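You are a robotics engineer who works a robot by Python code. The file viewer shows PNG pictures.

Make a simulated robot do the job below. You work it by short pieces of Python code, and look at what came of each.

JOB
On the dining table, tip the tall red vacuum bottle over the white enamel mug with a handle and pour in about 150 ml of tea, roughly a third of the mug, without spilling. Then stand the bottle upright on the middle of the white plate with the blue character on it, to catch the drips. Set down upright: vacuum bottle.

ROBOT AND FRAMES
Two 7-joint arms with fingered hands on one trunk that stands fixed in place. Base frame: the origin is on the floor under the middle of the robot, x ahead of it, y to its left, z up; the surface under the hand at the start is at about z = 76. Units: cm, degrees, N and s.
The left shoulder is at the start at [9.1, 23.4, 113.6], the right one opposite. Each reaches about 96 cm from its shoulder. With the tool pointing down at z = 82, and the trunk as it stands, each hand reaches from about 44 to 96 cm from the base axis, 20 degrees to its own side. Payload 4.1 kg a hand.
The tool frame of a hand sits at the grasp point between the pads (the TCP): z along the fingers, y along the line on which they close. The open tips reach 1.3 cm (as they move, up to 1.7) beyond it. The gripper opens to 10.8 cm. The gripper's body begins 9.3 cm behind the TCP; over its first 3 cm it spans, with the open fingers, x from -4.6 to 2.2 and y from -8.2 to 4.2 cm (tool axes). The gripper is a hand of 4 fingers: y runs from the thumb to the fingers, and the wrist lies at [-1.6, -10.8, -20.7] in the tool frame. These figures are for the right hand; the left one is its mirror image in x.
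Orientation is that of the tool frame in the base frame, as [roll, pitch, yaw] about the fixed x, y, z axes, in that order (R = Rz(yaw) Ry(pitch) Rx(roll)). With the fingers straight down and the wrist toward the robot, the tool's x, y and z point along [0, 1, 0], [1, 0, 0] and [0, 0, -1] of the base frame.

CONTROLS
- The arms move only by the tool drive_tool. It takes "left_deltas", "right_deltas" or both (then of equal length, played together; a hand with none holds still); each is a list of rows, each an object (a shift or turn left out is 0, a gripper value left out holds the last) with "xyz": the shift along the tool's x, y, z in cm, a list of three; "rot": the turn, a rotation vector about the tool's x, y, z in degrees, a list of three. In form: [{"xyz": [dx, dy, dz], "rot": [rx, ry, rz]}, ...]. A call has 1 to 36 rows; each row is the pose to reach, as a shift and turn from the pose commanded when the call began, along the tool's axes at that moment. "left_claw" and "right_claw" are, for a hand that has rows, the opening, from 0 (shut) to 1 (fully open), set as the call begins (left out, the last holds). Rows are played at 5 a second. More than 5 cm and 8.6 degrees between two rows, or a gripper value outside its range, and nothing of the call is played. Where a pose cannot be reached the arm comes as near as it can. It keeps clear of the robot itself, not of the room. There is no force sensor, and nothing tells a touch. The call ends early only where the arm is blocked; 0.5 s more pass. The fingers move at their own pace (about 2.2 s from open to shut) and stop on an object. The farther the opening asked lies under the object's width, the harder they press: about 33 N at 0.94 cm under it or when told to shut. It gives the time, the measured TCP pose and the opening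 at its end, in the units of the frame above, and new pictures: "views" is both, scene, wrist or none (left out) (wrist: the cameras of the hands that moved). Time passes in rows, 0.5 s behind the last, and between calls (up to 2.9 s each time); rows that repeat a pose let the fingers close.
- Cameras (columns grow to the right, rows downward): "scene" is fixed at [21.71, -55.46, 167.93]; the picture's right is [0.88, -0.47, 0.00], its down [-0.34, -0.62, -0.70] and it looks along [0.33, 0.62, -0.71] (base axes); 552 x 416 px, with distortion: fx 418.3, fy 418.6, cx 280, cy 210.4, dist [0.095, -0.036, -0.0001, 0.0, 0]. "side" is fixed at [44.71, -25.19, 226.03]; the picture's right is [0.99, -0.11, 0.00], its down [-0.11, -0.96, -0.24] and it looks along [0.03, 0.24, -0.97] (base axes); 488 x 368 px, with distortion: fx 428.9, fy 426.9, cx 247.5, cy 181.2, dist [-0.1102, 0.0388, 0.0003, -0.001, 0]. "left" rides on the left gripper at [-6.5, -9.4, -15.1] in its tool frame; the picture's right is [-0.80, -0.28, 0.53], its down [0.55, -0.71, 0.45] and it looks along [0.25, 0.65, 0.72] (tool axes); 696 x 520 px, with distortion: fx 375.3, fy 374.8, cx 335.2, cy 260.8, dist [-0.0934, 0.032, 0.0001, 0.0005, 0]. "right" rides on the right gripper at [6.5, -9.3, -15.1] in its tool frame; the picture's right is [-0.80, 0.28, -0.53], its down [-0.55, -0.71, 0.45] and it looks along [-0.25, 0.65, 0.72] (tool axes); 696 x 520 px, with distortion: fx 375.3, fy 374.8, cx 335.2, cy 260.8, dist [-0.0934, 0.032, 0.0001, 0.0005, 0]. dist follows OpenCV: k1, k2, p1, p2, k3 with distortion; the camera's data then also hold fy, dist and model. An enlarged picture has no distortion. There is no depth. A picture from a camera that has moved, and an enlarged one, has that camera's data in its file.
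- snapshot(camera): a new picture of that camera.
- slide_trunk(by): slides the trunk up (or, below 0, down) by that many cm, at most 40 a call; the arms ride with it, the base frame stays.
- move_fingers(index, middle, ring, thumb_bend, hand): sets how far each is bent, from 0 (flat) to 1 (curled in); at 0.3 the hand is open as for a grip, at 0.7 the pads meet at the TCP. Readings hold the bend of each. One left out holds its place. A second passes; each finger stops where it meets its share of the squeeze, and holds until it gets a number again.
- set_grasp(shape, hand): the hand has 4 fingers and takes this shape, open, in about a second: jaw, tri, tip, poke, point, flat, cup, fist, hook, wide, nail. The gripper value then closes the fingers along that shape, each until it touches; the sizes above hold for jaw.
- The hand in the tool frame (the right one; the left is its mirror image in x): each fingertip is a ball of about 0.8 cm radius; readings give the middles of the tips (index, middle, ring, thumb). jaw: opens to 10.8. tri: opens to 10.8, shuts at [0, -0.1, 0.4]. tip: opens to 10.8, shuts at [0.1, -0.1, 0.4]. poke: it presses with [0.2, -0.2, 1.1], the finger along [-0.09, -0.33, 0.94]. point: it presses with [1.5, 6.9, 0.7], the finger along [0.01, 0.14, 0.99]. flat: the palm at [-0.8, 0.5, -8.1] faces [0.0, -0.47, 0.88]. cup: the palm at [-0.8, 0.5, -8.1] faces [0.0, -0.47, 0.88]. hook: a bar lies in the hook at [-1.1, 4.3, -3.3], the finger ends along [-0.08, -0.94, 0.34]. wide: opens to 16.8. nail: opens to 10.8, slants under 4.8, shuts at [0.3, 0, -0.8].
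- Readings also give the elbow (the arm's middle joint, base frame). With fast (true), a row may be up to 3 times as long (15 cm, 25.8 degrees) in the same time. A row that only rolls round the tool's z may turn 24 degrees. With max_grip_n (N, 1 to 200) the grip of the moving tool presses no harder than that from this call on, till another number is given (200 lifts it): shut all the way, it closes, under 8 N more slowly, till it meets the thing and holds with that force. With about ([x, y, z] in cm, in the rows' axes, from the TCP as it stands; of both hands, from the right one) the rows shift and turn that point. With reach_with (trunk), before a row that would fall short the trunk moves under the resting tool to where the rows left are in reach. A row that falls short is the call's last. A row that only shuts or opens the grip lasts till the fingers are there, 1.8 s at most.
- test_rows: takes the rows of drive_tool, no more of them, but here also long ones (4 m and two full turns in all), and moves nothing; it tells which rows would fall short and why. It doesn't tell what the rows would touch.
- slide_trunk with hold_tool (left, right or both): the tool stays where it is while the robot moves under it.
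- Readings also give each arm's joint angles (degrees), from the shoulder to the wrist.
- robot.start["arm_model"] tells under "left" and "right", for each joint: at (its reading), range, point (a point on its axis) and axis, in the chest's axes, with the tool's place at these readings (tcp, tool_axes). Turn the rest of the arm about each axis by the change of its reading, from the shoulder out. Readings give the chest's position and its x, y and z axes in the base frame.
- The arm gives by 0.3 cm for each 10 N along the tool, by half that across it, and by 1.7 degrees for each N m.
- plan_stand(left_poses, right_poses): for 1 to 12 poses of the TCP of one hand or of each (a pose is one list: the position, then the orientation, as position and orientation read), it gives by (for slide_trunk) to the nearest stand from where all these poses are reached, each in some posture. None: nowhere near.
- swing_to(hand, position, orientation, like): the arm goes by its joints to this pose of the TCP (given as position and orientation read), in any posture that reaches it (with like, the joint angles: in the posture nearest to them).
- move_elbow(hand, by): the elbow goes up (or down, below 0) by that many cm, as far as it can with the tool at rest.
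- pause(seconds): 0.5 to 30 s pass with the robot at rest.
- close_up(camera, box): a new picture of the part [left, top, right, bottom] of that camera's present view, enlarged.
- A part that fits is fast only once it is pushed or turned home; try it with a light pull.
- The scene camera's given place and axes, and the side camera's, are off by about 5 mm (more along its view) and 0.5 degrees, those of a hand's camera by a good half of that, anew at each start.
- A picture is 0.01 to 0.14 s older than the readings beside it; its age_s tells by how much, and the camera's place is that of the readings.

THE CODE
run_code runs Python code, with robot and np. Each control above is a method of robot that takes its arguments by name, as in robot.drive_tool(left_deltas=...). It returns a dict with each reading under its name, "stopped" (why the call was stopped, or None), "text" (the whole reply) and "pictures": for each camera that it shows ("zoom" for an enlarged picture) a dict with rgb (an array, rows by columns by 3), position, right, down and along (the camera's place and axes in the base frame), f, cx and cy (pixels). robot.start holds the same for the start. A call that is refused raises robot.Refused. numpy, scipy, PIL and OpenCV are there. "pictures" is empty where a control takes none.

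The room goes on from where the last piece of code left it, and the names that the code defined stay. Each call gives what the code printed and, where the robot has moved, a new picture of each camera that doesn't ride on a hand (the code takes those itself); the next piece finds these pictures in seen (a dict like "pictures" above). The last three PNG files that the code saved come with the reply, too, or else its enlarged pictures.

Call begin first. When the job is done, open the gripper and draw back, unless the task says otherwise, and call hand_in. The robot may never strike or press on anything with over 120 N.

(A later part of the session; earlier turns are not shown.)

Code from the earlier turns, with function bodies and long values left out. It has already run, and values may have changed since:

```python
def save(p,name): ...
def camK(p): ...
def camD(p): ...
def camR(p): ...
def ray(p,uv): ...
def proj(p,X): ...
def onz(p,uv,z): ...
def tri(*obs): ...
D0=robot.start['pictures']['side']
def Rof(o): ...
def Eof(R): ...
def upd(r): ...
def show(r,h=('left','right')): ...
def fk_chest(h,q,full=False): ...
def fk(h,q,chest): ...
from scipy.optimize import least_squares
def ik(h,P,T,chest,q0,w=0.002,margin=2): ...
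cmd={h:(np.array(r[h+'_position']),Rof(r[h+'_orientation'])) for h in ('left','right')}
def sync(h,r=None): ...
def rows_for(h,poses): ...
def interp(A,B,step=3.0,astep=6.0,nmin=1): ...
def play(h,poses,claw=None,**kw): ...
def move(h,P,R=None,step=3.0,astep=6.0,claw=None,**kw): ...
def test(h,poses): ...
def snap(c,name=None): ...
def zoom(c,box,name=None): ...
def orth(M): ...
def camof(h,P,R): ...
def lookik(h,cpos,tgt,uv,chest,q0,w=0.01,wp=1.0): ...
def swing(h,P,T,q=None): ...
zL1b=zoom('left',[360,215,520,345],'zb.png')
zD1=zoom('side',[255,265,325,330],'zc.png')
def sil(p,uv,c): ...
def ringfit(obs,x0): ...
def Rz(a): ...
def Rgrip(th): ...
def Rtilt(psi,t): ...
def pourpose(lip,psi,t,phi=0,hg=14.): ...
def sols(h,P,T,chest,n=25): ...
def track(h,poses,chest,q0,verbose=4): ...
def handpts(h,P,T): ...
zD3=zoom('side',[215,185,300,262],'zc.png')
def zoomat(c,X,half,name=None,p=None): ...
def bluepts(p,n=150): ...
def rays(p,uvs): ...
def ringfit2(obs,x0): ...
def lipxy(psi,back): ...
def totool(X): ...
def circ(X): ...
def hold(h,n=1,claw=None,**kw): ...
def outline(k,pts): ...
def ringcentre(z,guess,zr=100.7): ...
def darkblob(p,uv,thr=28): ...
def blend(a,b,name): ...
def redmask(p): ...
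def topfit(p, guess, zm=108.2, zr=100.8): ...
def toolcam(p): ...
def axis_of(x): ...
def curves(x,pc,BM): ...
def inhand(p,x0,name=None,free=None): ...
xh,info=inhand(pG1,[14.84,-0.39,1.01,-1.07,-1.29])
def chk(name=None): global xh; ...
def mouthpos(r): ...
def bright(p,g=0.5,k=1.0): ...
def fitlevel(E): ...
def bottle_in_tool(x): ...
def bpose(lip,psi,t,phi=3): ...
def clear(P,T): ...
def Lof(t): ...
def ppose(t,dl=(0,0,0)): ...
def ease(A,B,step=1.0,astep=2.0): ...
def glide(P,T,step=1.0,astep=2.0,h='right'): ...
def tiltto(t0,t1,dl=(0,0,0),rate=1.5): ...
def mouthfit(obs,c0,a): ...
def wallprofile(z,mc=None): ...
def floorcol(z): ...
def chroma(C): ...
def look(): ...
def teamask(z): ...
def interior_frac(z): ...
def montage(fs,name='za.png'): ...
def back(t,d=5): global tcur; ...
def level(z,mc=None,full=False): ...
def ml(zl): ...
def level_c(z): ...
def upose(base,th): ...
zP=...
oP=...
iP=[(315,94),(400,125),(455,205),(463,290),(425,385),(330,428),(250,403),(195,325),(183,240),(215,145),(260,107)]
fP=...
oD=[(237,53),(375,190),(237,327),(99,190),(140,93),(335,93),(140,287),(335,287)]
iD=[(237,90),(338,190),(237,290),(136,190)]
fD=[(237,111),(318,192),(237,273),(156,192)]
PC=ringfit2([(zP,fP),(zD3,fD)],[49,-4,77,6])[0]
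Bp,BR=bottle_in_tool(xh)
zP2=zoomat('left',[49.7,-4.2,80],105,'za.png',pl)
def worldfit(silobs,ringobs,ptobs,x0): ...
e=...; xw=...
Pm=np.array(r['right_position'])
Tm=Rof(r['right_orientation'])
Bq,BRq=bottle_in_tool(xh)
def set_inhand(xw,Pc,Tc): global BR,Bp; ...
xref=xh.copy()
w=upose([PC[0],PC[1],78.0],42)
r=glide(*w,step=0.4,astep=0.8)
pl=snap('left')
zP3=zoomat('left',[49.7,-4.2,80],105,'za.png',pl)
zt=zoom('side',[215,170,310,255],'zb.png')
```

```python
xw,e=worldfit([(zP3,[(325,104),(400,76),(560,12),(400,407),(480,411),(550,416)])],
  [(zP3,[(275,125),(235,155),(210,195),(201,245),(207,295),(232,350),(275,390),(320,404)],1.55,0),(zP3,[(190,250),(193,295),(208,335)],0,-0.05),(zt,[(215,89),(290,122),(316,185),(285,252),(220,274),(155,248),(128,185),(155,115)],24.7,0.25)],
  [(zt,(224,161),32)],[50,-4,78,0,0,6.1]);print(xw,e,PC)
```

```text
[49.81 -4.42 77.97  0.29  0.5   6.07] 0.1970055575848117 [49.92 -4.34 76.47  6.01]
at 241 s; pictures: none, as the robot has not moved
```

```python
P0,T0=cmd['right'];P0=P0+[0.1,0.08,0]
for dz in (0.6,1.0,1.25,1.45,1.65,1.85,2.05):
    r=move('right',P0-[0,0,dz],T0,step=0.2);lag=r['right_position'][2]-cmd['right'][0][2]
    print(dz,r['right_position'],round(lag,2),r['right_orientation'],[f[0] for f in r['right_fingertips']])
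    if lag>0.4 and dz>1.3: break
chk()
pl=snap('left');zP4=zoomat('left',[49.7,-4.2,80],105,'za.png',pl)
zt=zoom('side',[215,170,310,255],'zb.png')
```

```text
0.6 [48.72, -4.99, 92.78] 0.13 [2.5, 80.8, 44.4] [1.04, -0.89, -2.64, -0.8]
1.0 [48.54, -5.02, 92.31] 0.06 [2.5, 80.8, 44.4] [1.04, -0.89, -2.68, -0.8]
1.25 [48.63, -5.02, 92.05] 0.05 [2.5, 80.8, 44.4] [1.04, -0.89, -2.68, -0.8]
1.45 [48.83, -4.92, 91.9] 0.1 [2.5, 80.8, 44.4] [0.92, -0.89, -2.68, -0.8]
1.65 [48.6, -4.83, 91.77] 0.17 [2.5, 80.8, 44.4] [0.92, -0.89, -2.61, -0.8]
1.85 [48.64, -5.01, 91.52] 0.12 [2.5, 80.8, 44.4] [0.92, -0.89, -2.61, -0.8]
2.05 [48.5, -4.85, 91.32] 0.12 [2.5, 80.8, 44.4] [0.92, -0.89, -2.61, -0.8]
inhand [15.27 -0.34 -0.13 -1.26  6.52] d [ 0.44  0.07 -1.13 -0.27  7.81] mouth [-16.81  -1.04   3.52] 1.18 [12  8 14  6]
at 247 s; pictures: scene, side, za.png, zb.png
```

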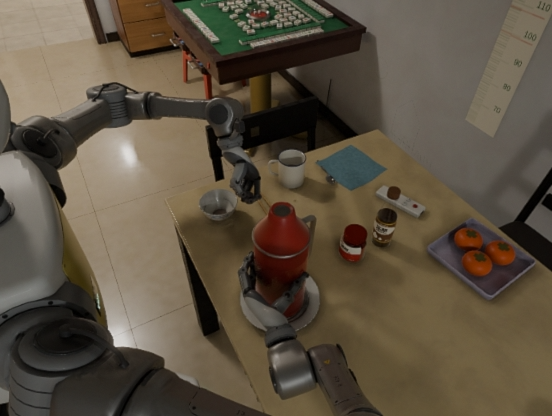

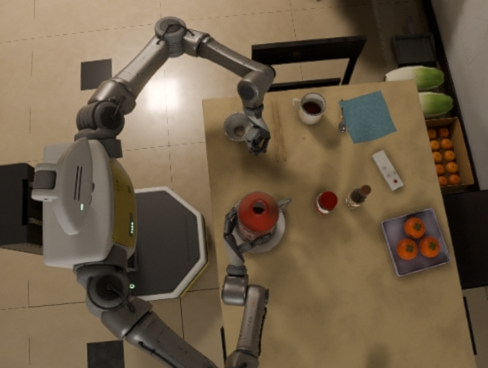

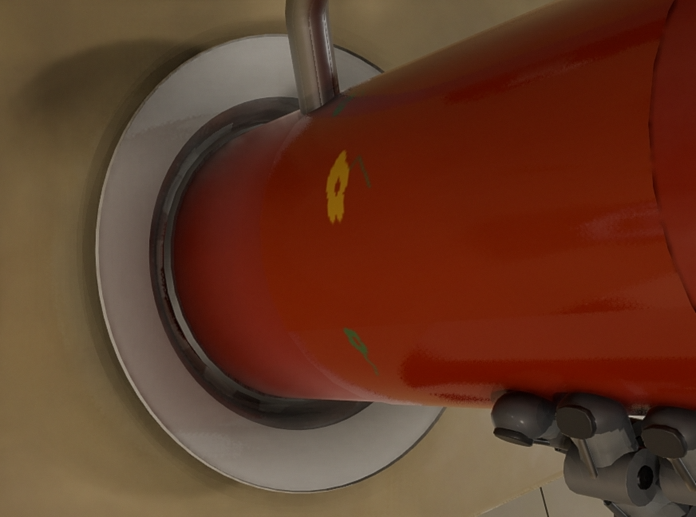

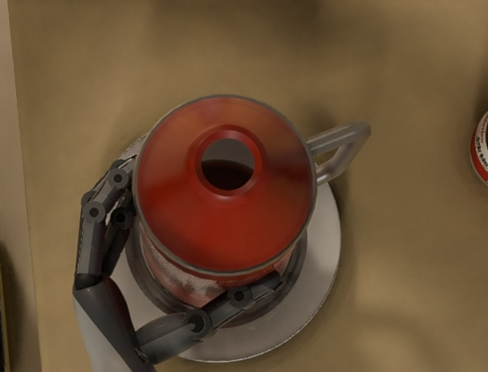

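```python
xw,e=worldfit([(zP4,[(300,110),(400,66),(530,10),(390,403),(440,405),(485,408)])],
  [(zP4,[(245,133),(208,163),(183,205),(174,255),(181,300),(205,348),(250,386),(295,398)],1.55,0),(zt,[(218,94),(292,127),(318,188),(287,254),(222,276),(158,250),(132,188),(158,119)],24.7,0.25)],
  [(zt,(227,164),32)],[50,-4,76,0,0,6.1]);print('now',xw,e)
xt,e=worldfit([(zL1b,[(160,171),(300,114),(450,52),(255,455),(400,430),(550,403)])],
  [(zL1b,[(140,181),(110,210),(93,255),(91,300),(102,350),(130,405),(165,442),(200,457)],1.55,0),(zD1,[(338,135),(350,175),(348,220),(328,268),(285,304),(230,315),(180,305)],24.7,0.25)],
  [(zD1,(242,192),32)],[55,-29,76,0,0,6.1]);print('on table',xt,e)
print('plate now',ringfit2([(zP4,[(275,34),(185,68),(120,150),(96,245),(115,350),(180,445),(300,491),(400,460)]),(zt,[(341,230),(320,305),(230,361),(290,338)])],[49.9,-4.3,78.2,10]))
print('plate before',ringfit2([(zP3,[(275,34),(185,68),(119,150),(94,245),(114,350),(179,445),(300,491),(400,459)]),(zt,[(341,230),(320,305),(230,361),(290,338)])],[49.9,-4.3,78.2,10]))
za=zoom('left',[405,200,475,280],'za.png')
```

```text
now [49.98 -4.32 75.98  0.47  0.52  6.09] 0.11507836577083398
on table [ 55.15 -29.34  75.66   0.98  -0.86   6.1 ] 0.11424036097627255
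plate now (array([49.91, -4.29, 78.14, 10.07]), np.float64(0.07011048324278246))
plate before (array([49.92, -4.3 , 78.1 , 10.06]), np.float64(0.079197357841144))
at 247 s; pictures: za.png
```

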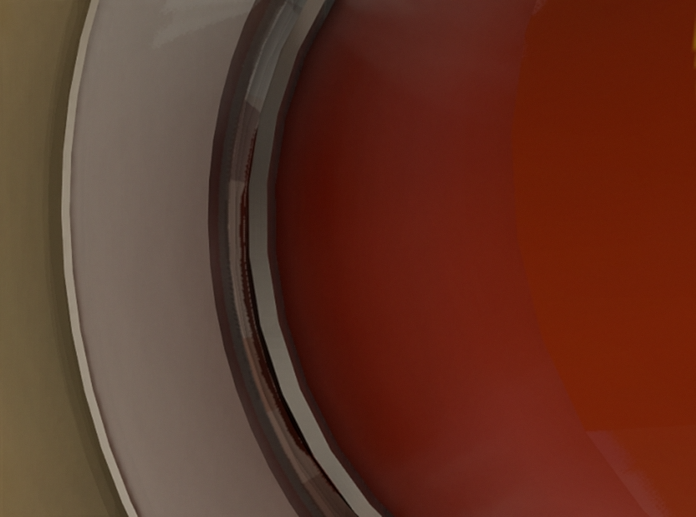

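```python
prev=np.asarray(zP4['rgb']).astype(float)
def flower(p):
    im=np.asarray(p['rgb']).astype(float);m=(im[...,1]>0.5*im[...,0])&(im[...,2]<0.25*im[...,0])&(im[...,0]>80);m[:130]=0;m[250:]=0;m[:,:290]=0;m[:,400:]=0
    v,u=np.nonzero(m);return np.array([u.mean(),v.mean()])
print(flower(zP3) if False else '',flower(zP4))
for dz in (2.25,2.45,2.65):
    r=move('right',P0-[0,0,dz],T0,step=0.2);lag=r['right_position'][2]-cmd['right'][0][2]
    zz=zoomat('left',[49.7,-4.2,80],105,None,pl)
    print(dz,r['right_position'],round(lag,2),r['right_orientation'],[f[0] for f in r['right_fingertips']],flower(zz))
    if lag>0.33: break
```

```text
[336.94 187.12]
2.25 [48.72, -4.98, 91.25] 0.25 [2.1, 80.8, 44.0] [0.84, -0.95, -2.71, -0.82] [336.12 187.3 ]
2.45 [48.74, -4.99, 91.21] 0.41 [1.5, 80.8, 43.3] [0.91, -0.95, -2.71, -0.82] [335.98 185.73]
at 249 s; pictures: scene, side, 339_zoom.png, 341_zoom.png
```

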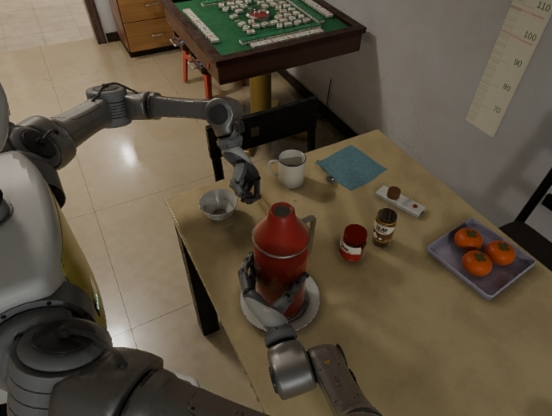

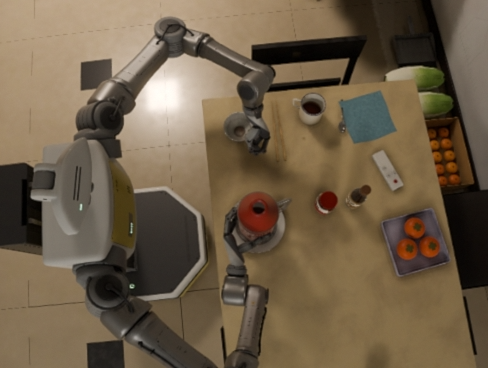

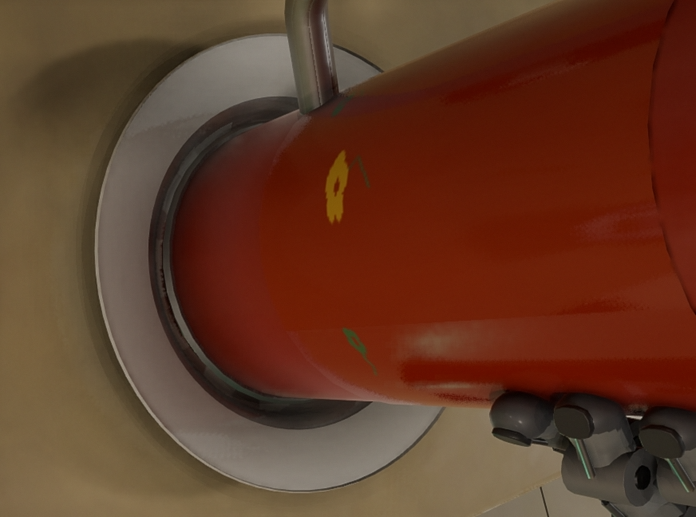

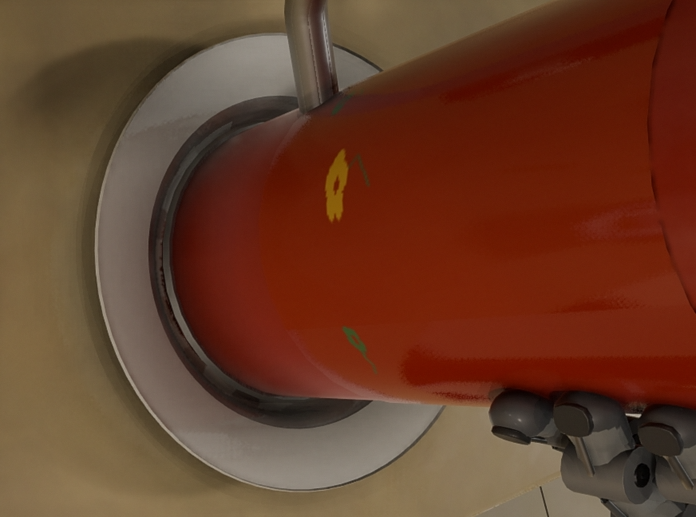

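```python
r=move('right',P0-[0,0,2.25],T0,step=0.2)
r=hold('right',5,claw=0.72);print(r['right_fingertips'])
r=hold('right',5,claw=0.78);print(r['right_fingertips'])
r=hold('right',6,claw=0.86);print(r['right_fingertips']);show(r,['right'])
zP5=zoomat('left',[49.7,-4.2,80],105,'za.png',pl);print(flower(zP5))
zt=zoom('side',[215,170,310,255],'zb.png')
d42=np.array([np.cos(np.radians(42)),np.sin(np.radians(42)),0]);Pr,Tr=cmd['right']
print(test('right',[(Pr-12*d42,Tr),(Pr-14*d42+[0,-8,6],Tr),(np.array([42,-38,106.]),Rgrip(35))]))
```

```text
[[0.9, 6.77, 0.01], [-0.99, 6.83, 0.11], [-2.7, 6.87, -0.38], [-0.84, -6.8, -0.17]]
[[0.93, 7.31, -0.3], [-0.98, 7.39, -0.3], [-2.72, 7.4, -0.54], [-0.85, -7.22, -0.4]]
[[0.89, 7.82, -0.9], [-1.0, 8.04, -0.82], [-2.71, 8.06, -1.3], [-0.84, -7.84, -0.71]]
t 256.2 stopped None
right [48.65, -4.89, 91.04] [1.3, 80.5, 43.2] gap 14.24 j [67.7, 61.3, -107.2, 110.4, -122.8, -48.2, 92.0] elb [36.11, -50.62, 112.52]
chest [0.43, -0.09, 115.32]
[336.21 186.78]
every row is in reach
right fingertips at the last pose, as now bent (base frame): [[36.8, -31.8, 105.3], [36.7, -31.8, 107.2], [36.3, -31.9, 108.9], [46.0, -44.6, 107.1]]
at 256 s; pictures: scene, side, za.png, zb.png
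```

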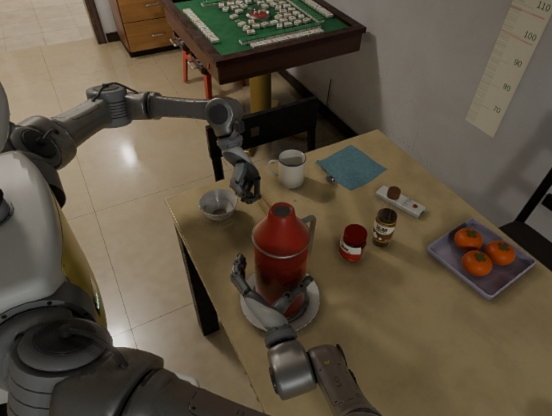

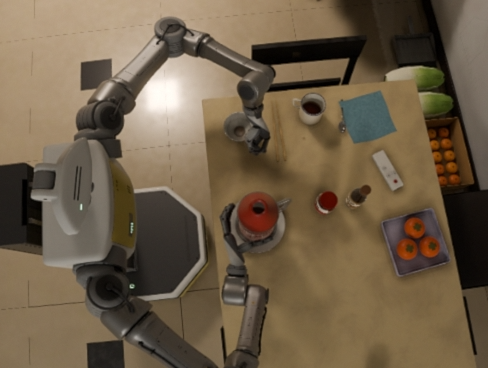

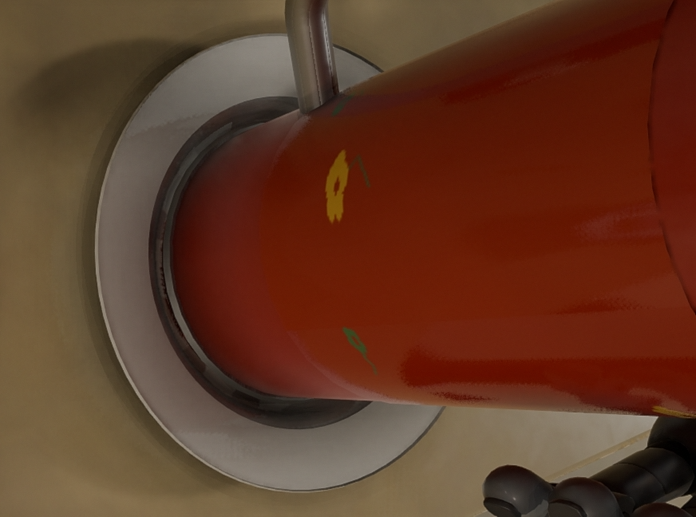

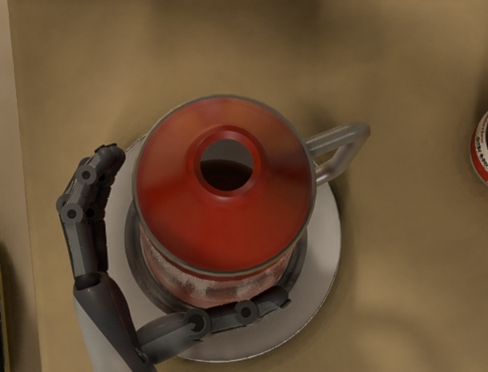

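```python
r=move('right',Pr-12*d42+[0,0,0.5],Tr,step=1.0)
r=move('right',Pr-14*d42+[0,-8,6],Tr,step=2.0)
r=move('right',np.array([42,-38,106.]),Rgrip(35),step=2.5,claw=1.0);show(r,['right'])
zP6=zoomat('left',[49.7,-4.2,80],105,None,pl);print(flower(zP6))
chest=np.array(r['chest position']);q0=np.array(r['left_joint angles'])
q,P,T,pts,e=lookik('left',np.array([62,26,118]),[74.9,35.1,82],(480,220),chest,q0);print(P,e)
poses=interp(cmd['left'],(cmd['left'][0]+[0,6,10],cmd['left'][1]),2.5,5);poses+=interp(poses[-1],(P,T),2.5,5)
t_=test('left',poses);print(t_)
if t_.startswith('every'):
    r=play('left',poses);show(r,['left'])
    pl2=snap('left','left1.png');zm=zoomat('left',[74.9,35.1,82],75,'za.png',pl2)
    mc=circ(np.array([onz(zm,u_,85.57) for u_ in bluepts(zm)]));print(mc);lv=level(zm,mc[0]);print(lv,ml(lv),(lv-76.3)/(85.55-76.3))
```

```text
t 263.8 stopped None
right [41.82, -37.93, 106.14] [-157.1, 89.7, -122.0] gap 16.58 j [84.3, 119.3, -109.6, 114.8, -160.2, -68.0, 151.4] elb [3.74, -59.93, 128.19]
chest [0.36, -0.11, 115.35]
[334.22 187.53]
[ 62.44  36.66 102.32] 0.014149429294173945
every row is in reach
left fingertips at the last pose, as now bent (base frame): [[64.0, 36.6, 103.8], [62.5, 37.1, 108.6], [61.6, 38.3, 109.5], [65.6, 37.2, 105.2]]
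t 267.7 stopped None
left [62.27, 36.63, 102.39] [-168.5, -8.0, 122.9] gap 0.01 j [70.6, 71.5, -50.3, 92.5, -113.3, 100.5, -118.0] elb [32.68, 53.4, 119.51]
chest [0.39, -0.12, 115.35]
(array([74.91, 35.24]), np.float64(4.353438941854768))
79.29999999999983 156.88862384614245 0.3243243243243059
at 268 s; pictures: scene, side, left1.png, za.png
```

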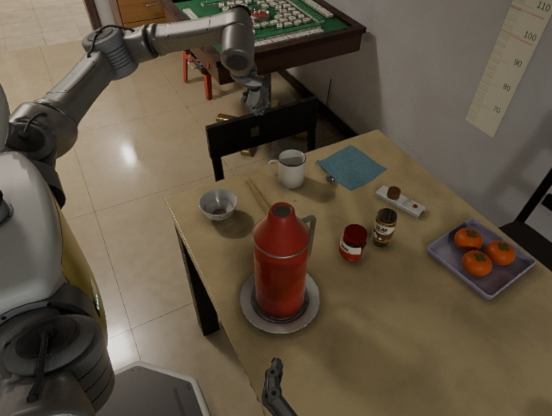

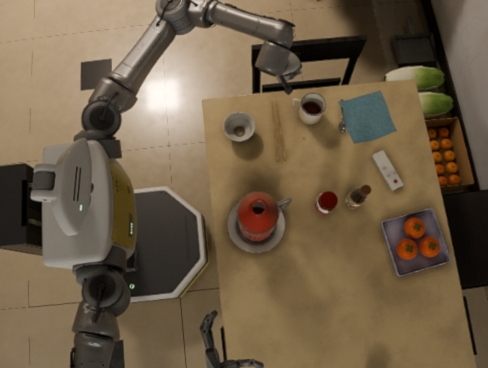

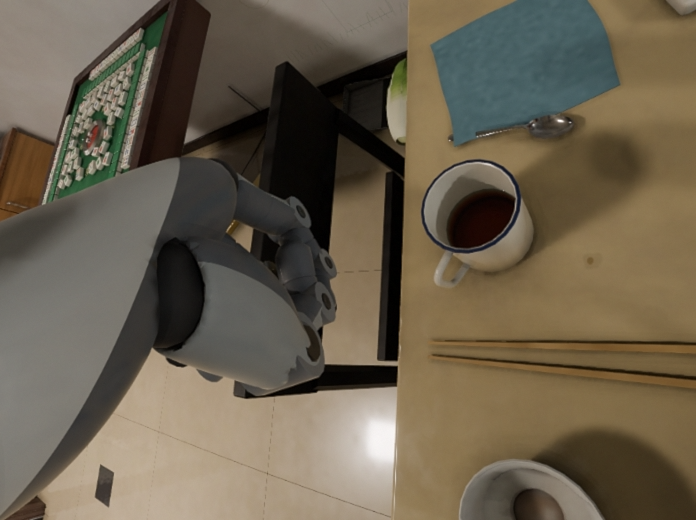

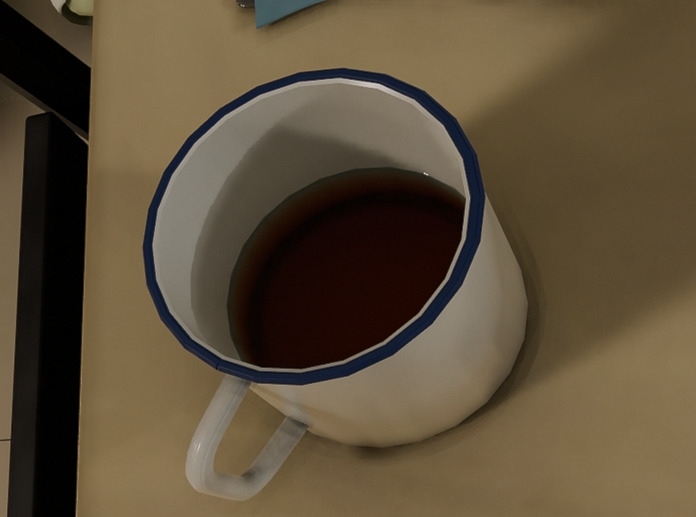

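```python
r=move('left',cmd['left'][0]+[-6,0,12],step=2.5)
r=upd(robot.set_grasp(shape='jaw',hand='left'))
r=upd(robot.pause(seconds=2));show(r)
zoom('scene',[180,130,440,345],'za.png');zt2=zoom('side',[215,170,310,255],'zb.png')
blend(D0,snap('side'),'zc.png')
```

```text
t 272.4 stopped None
left [56.26, 36.83, 114.23] [-168.5, -8.0, 122.8] gap 10.62 j [87.3, 81.0, -58.0, 97.1, -100.2, 106.4, -117.7] elb [28.33, 54.49, 127.82]
right [41.92, -37.76, 106.21] [-157.1, 89.7, -122.0] gap 16.58 j [85.8, 119.4, -111.0, 114.9, -160.5, -67.9, 151.5] elb [3.9, -60.16, 128.04]
chest [0.29, 0.05, 115.41]
at 272 s; pictures: scene, side, za.png, zb.png, zc.png
```

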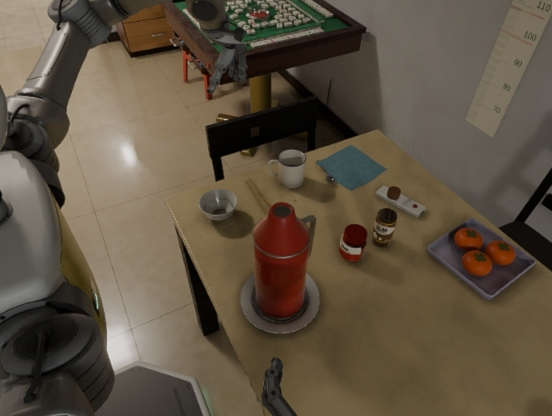

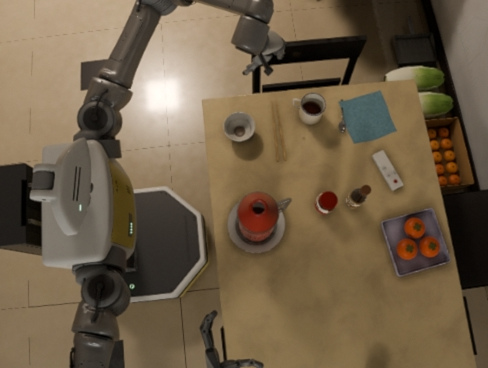

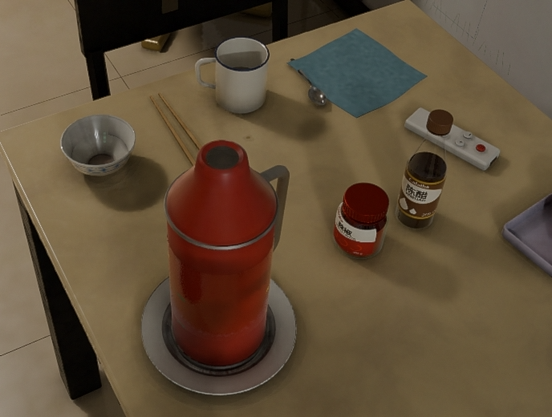

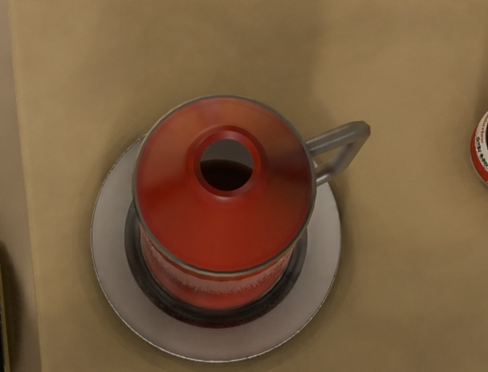

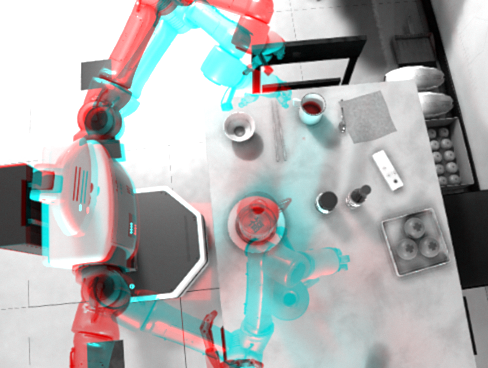

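Request:
hand_in()

```text
Handed in.
```

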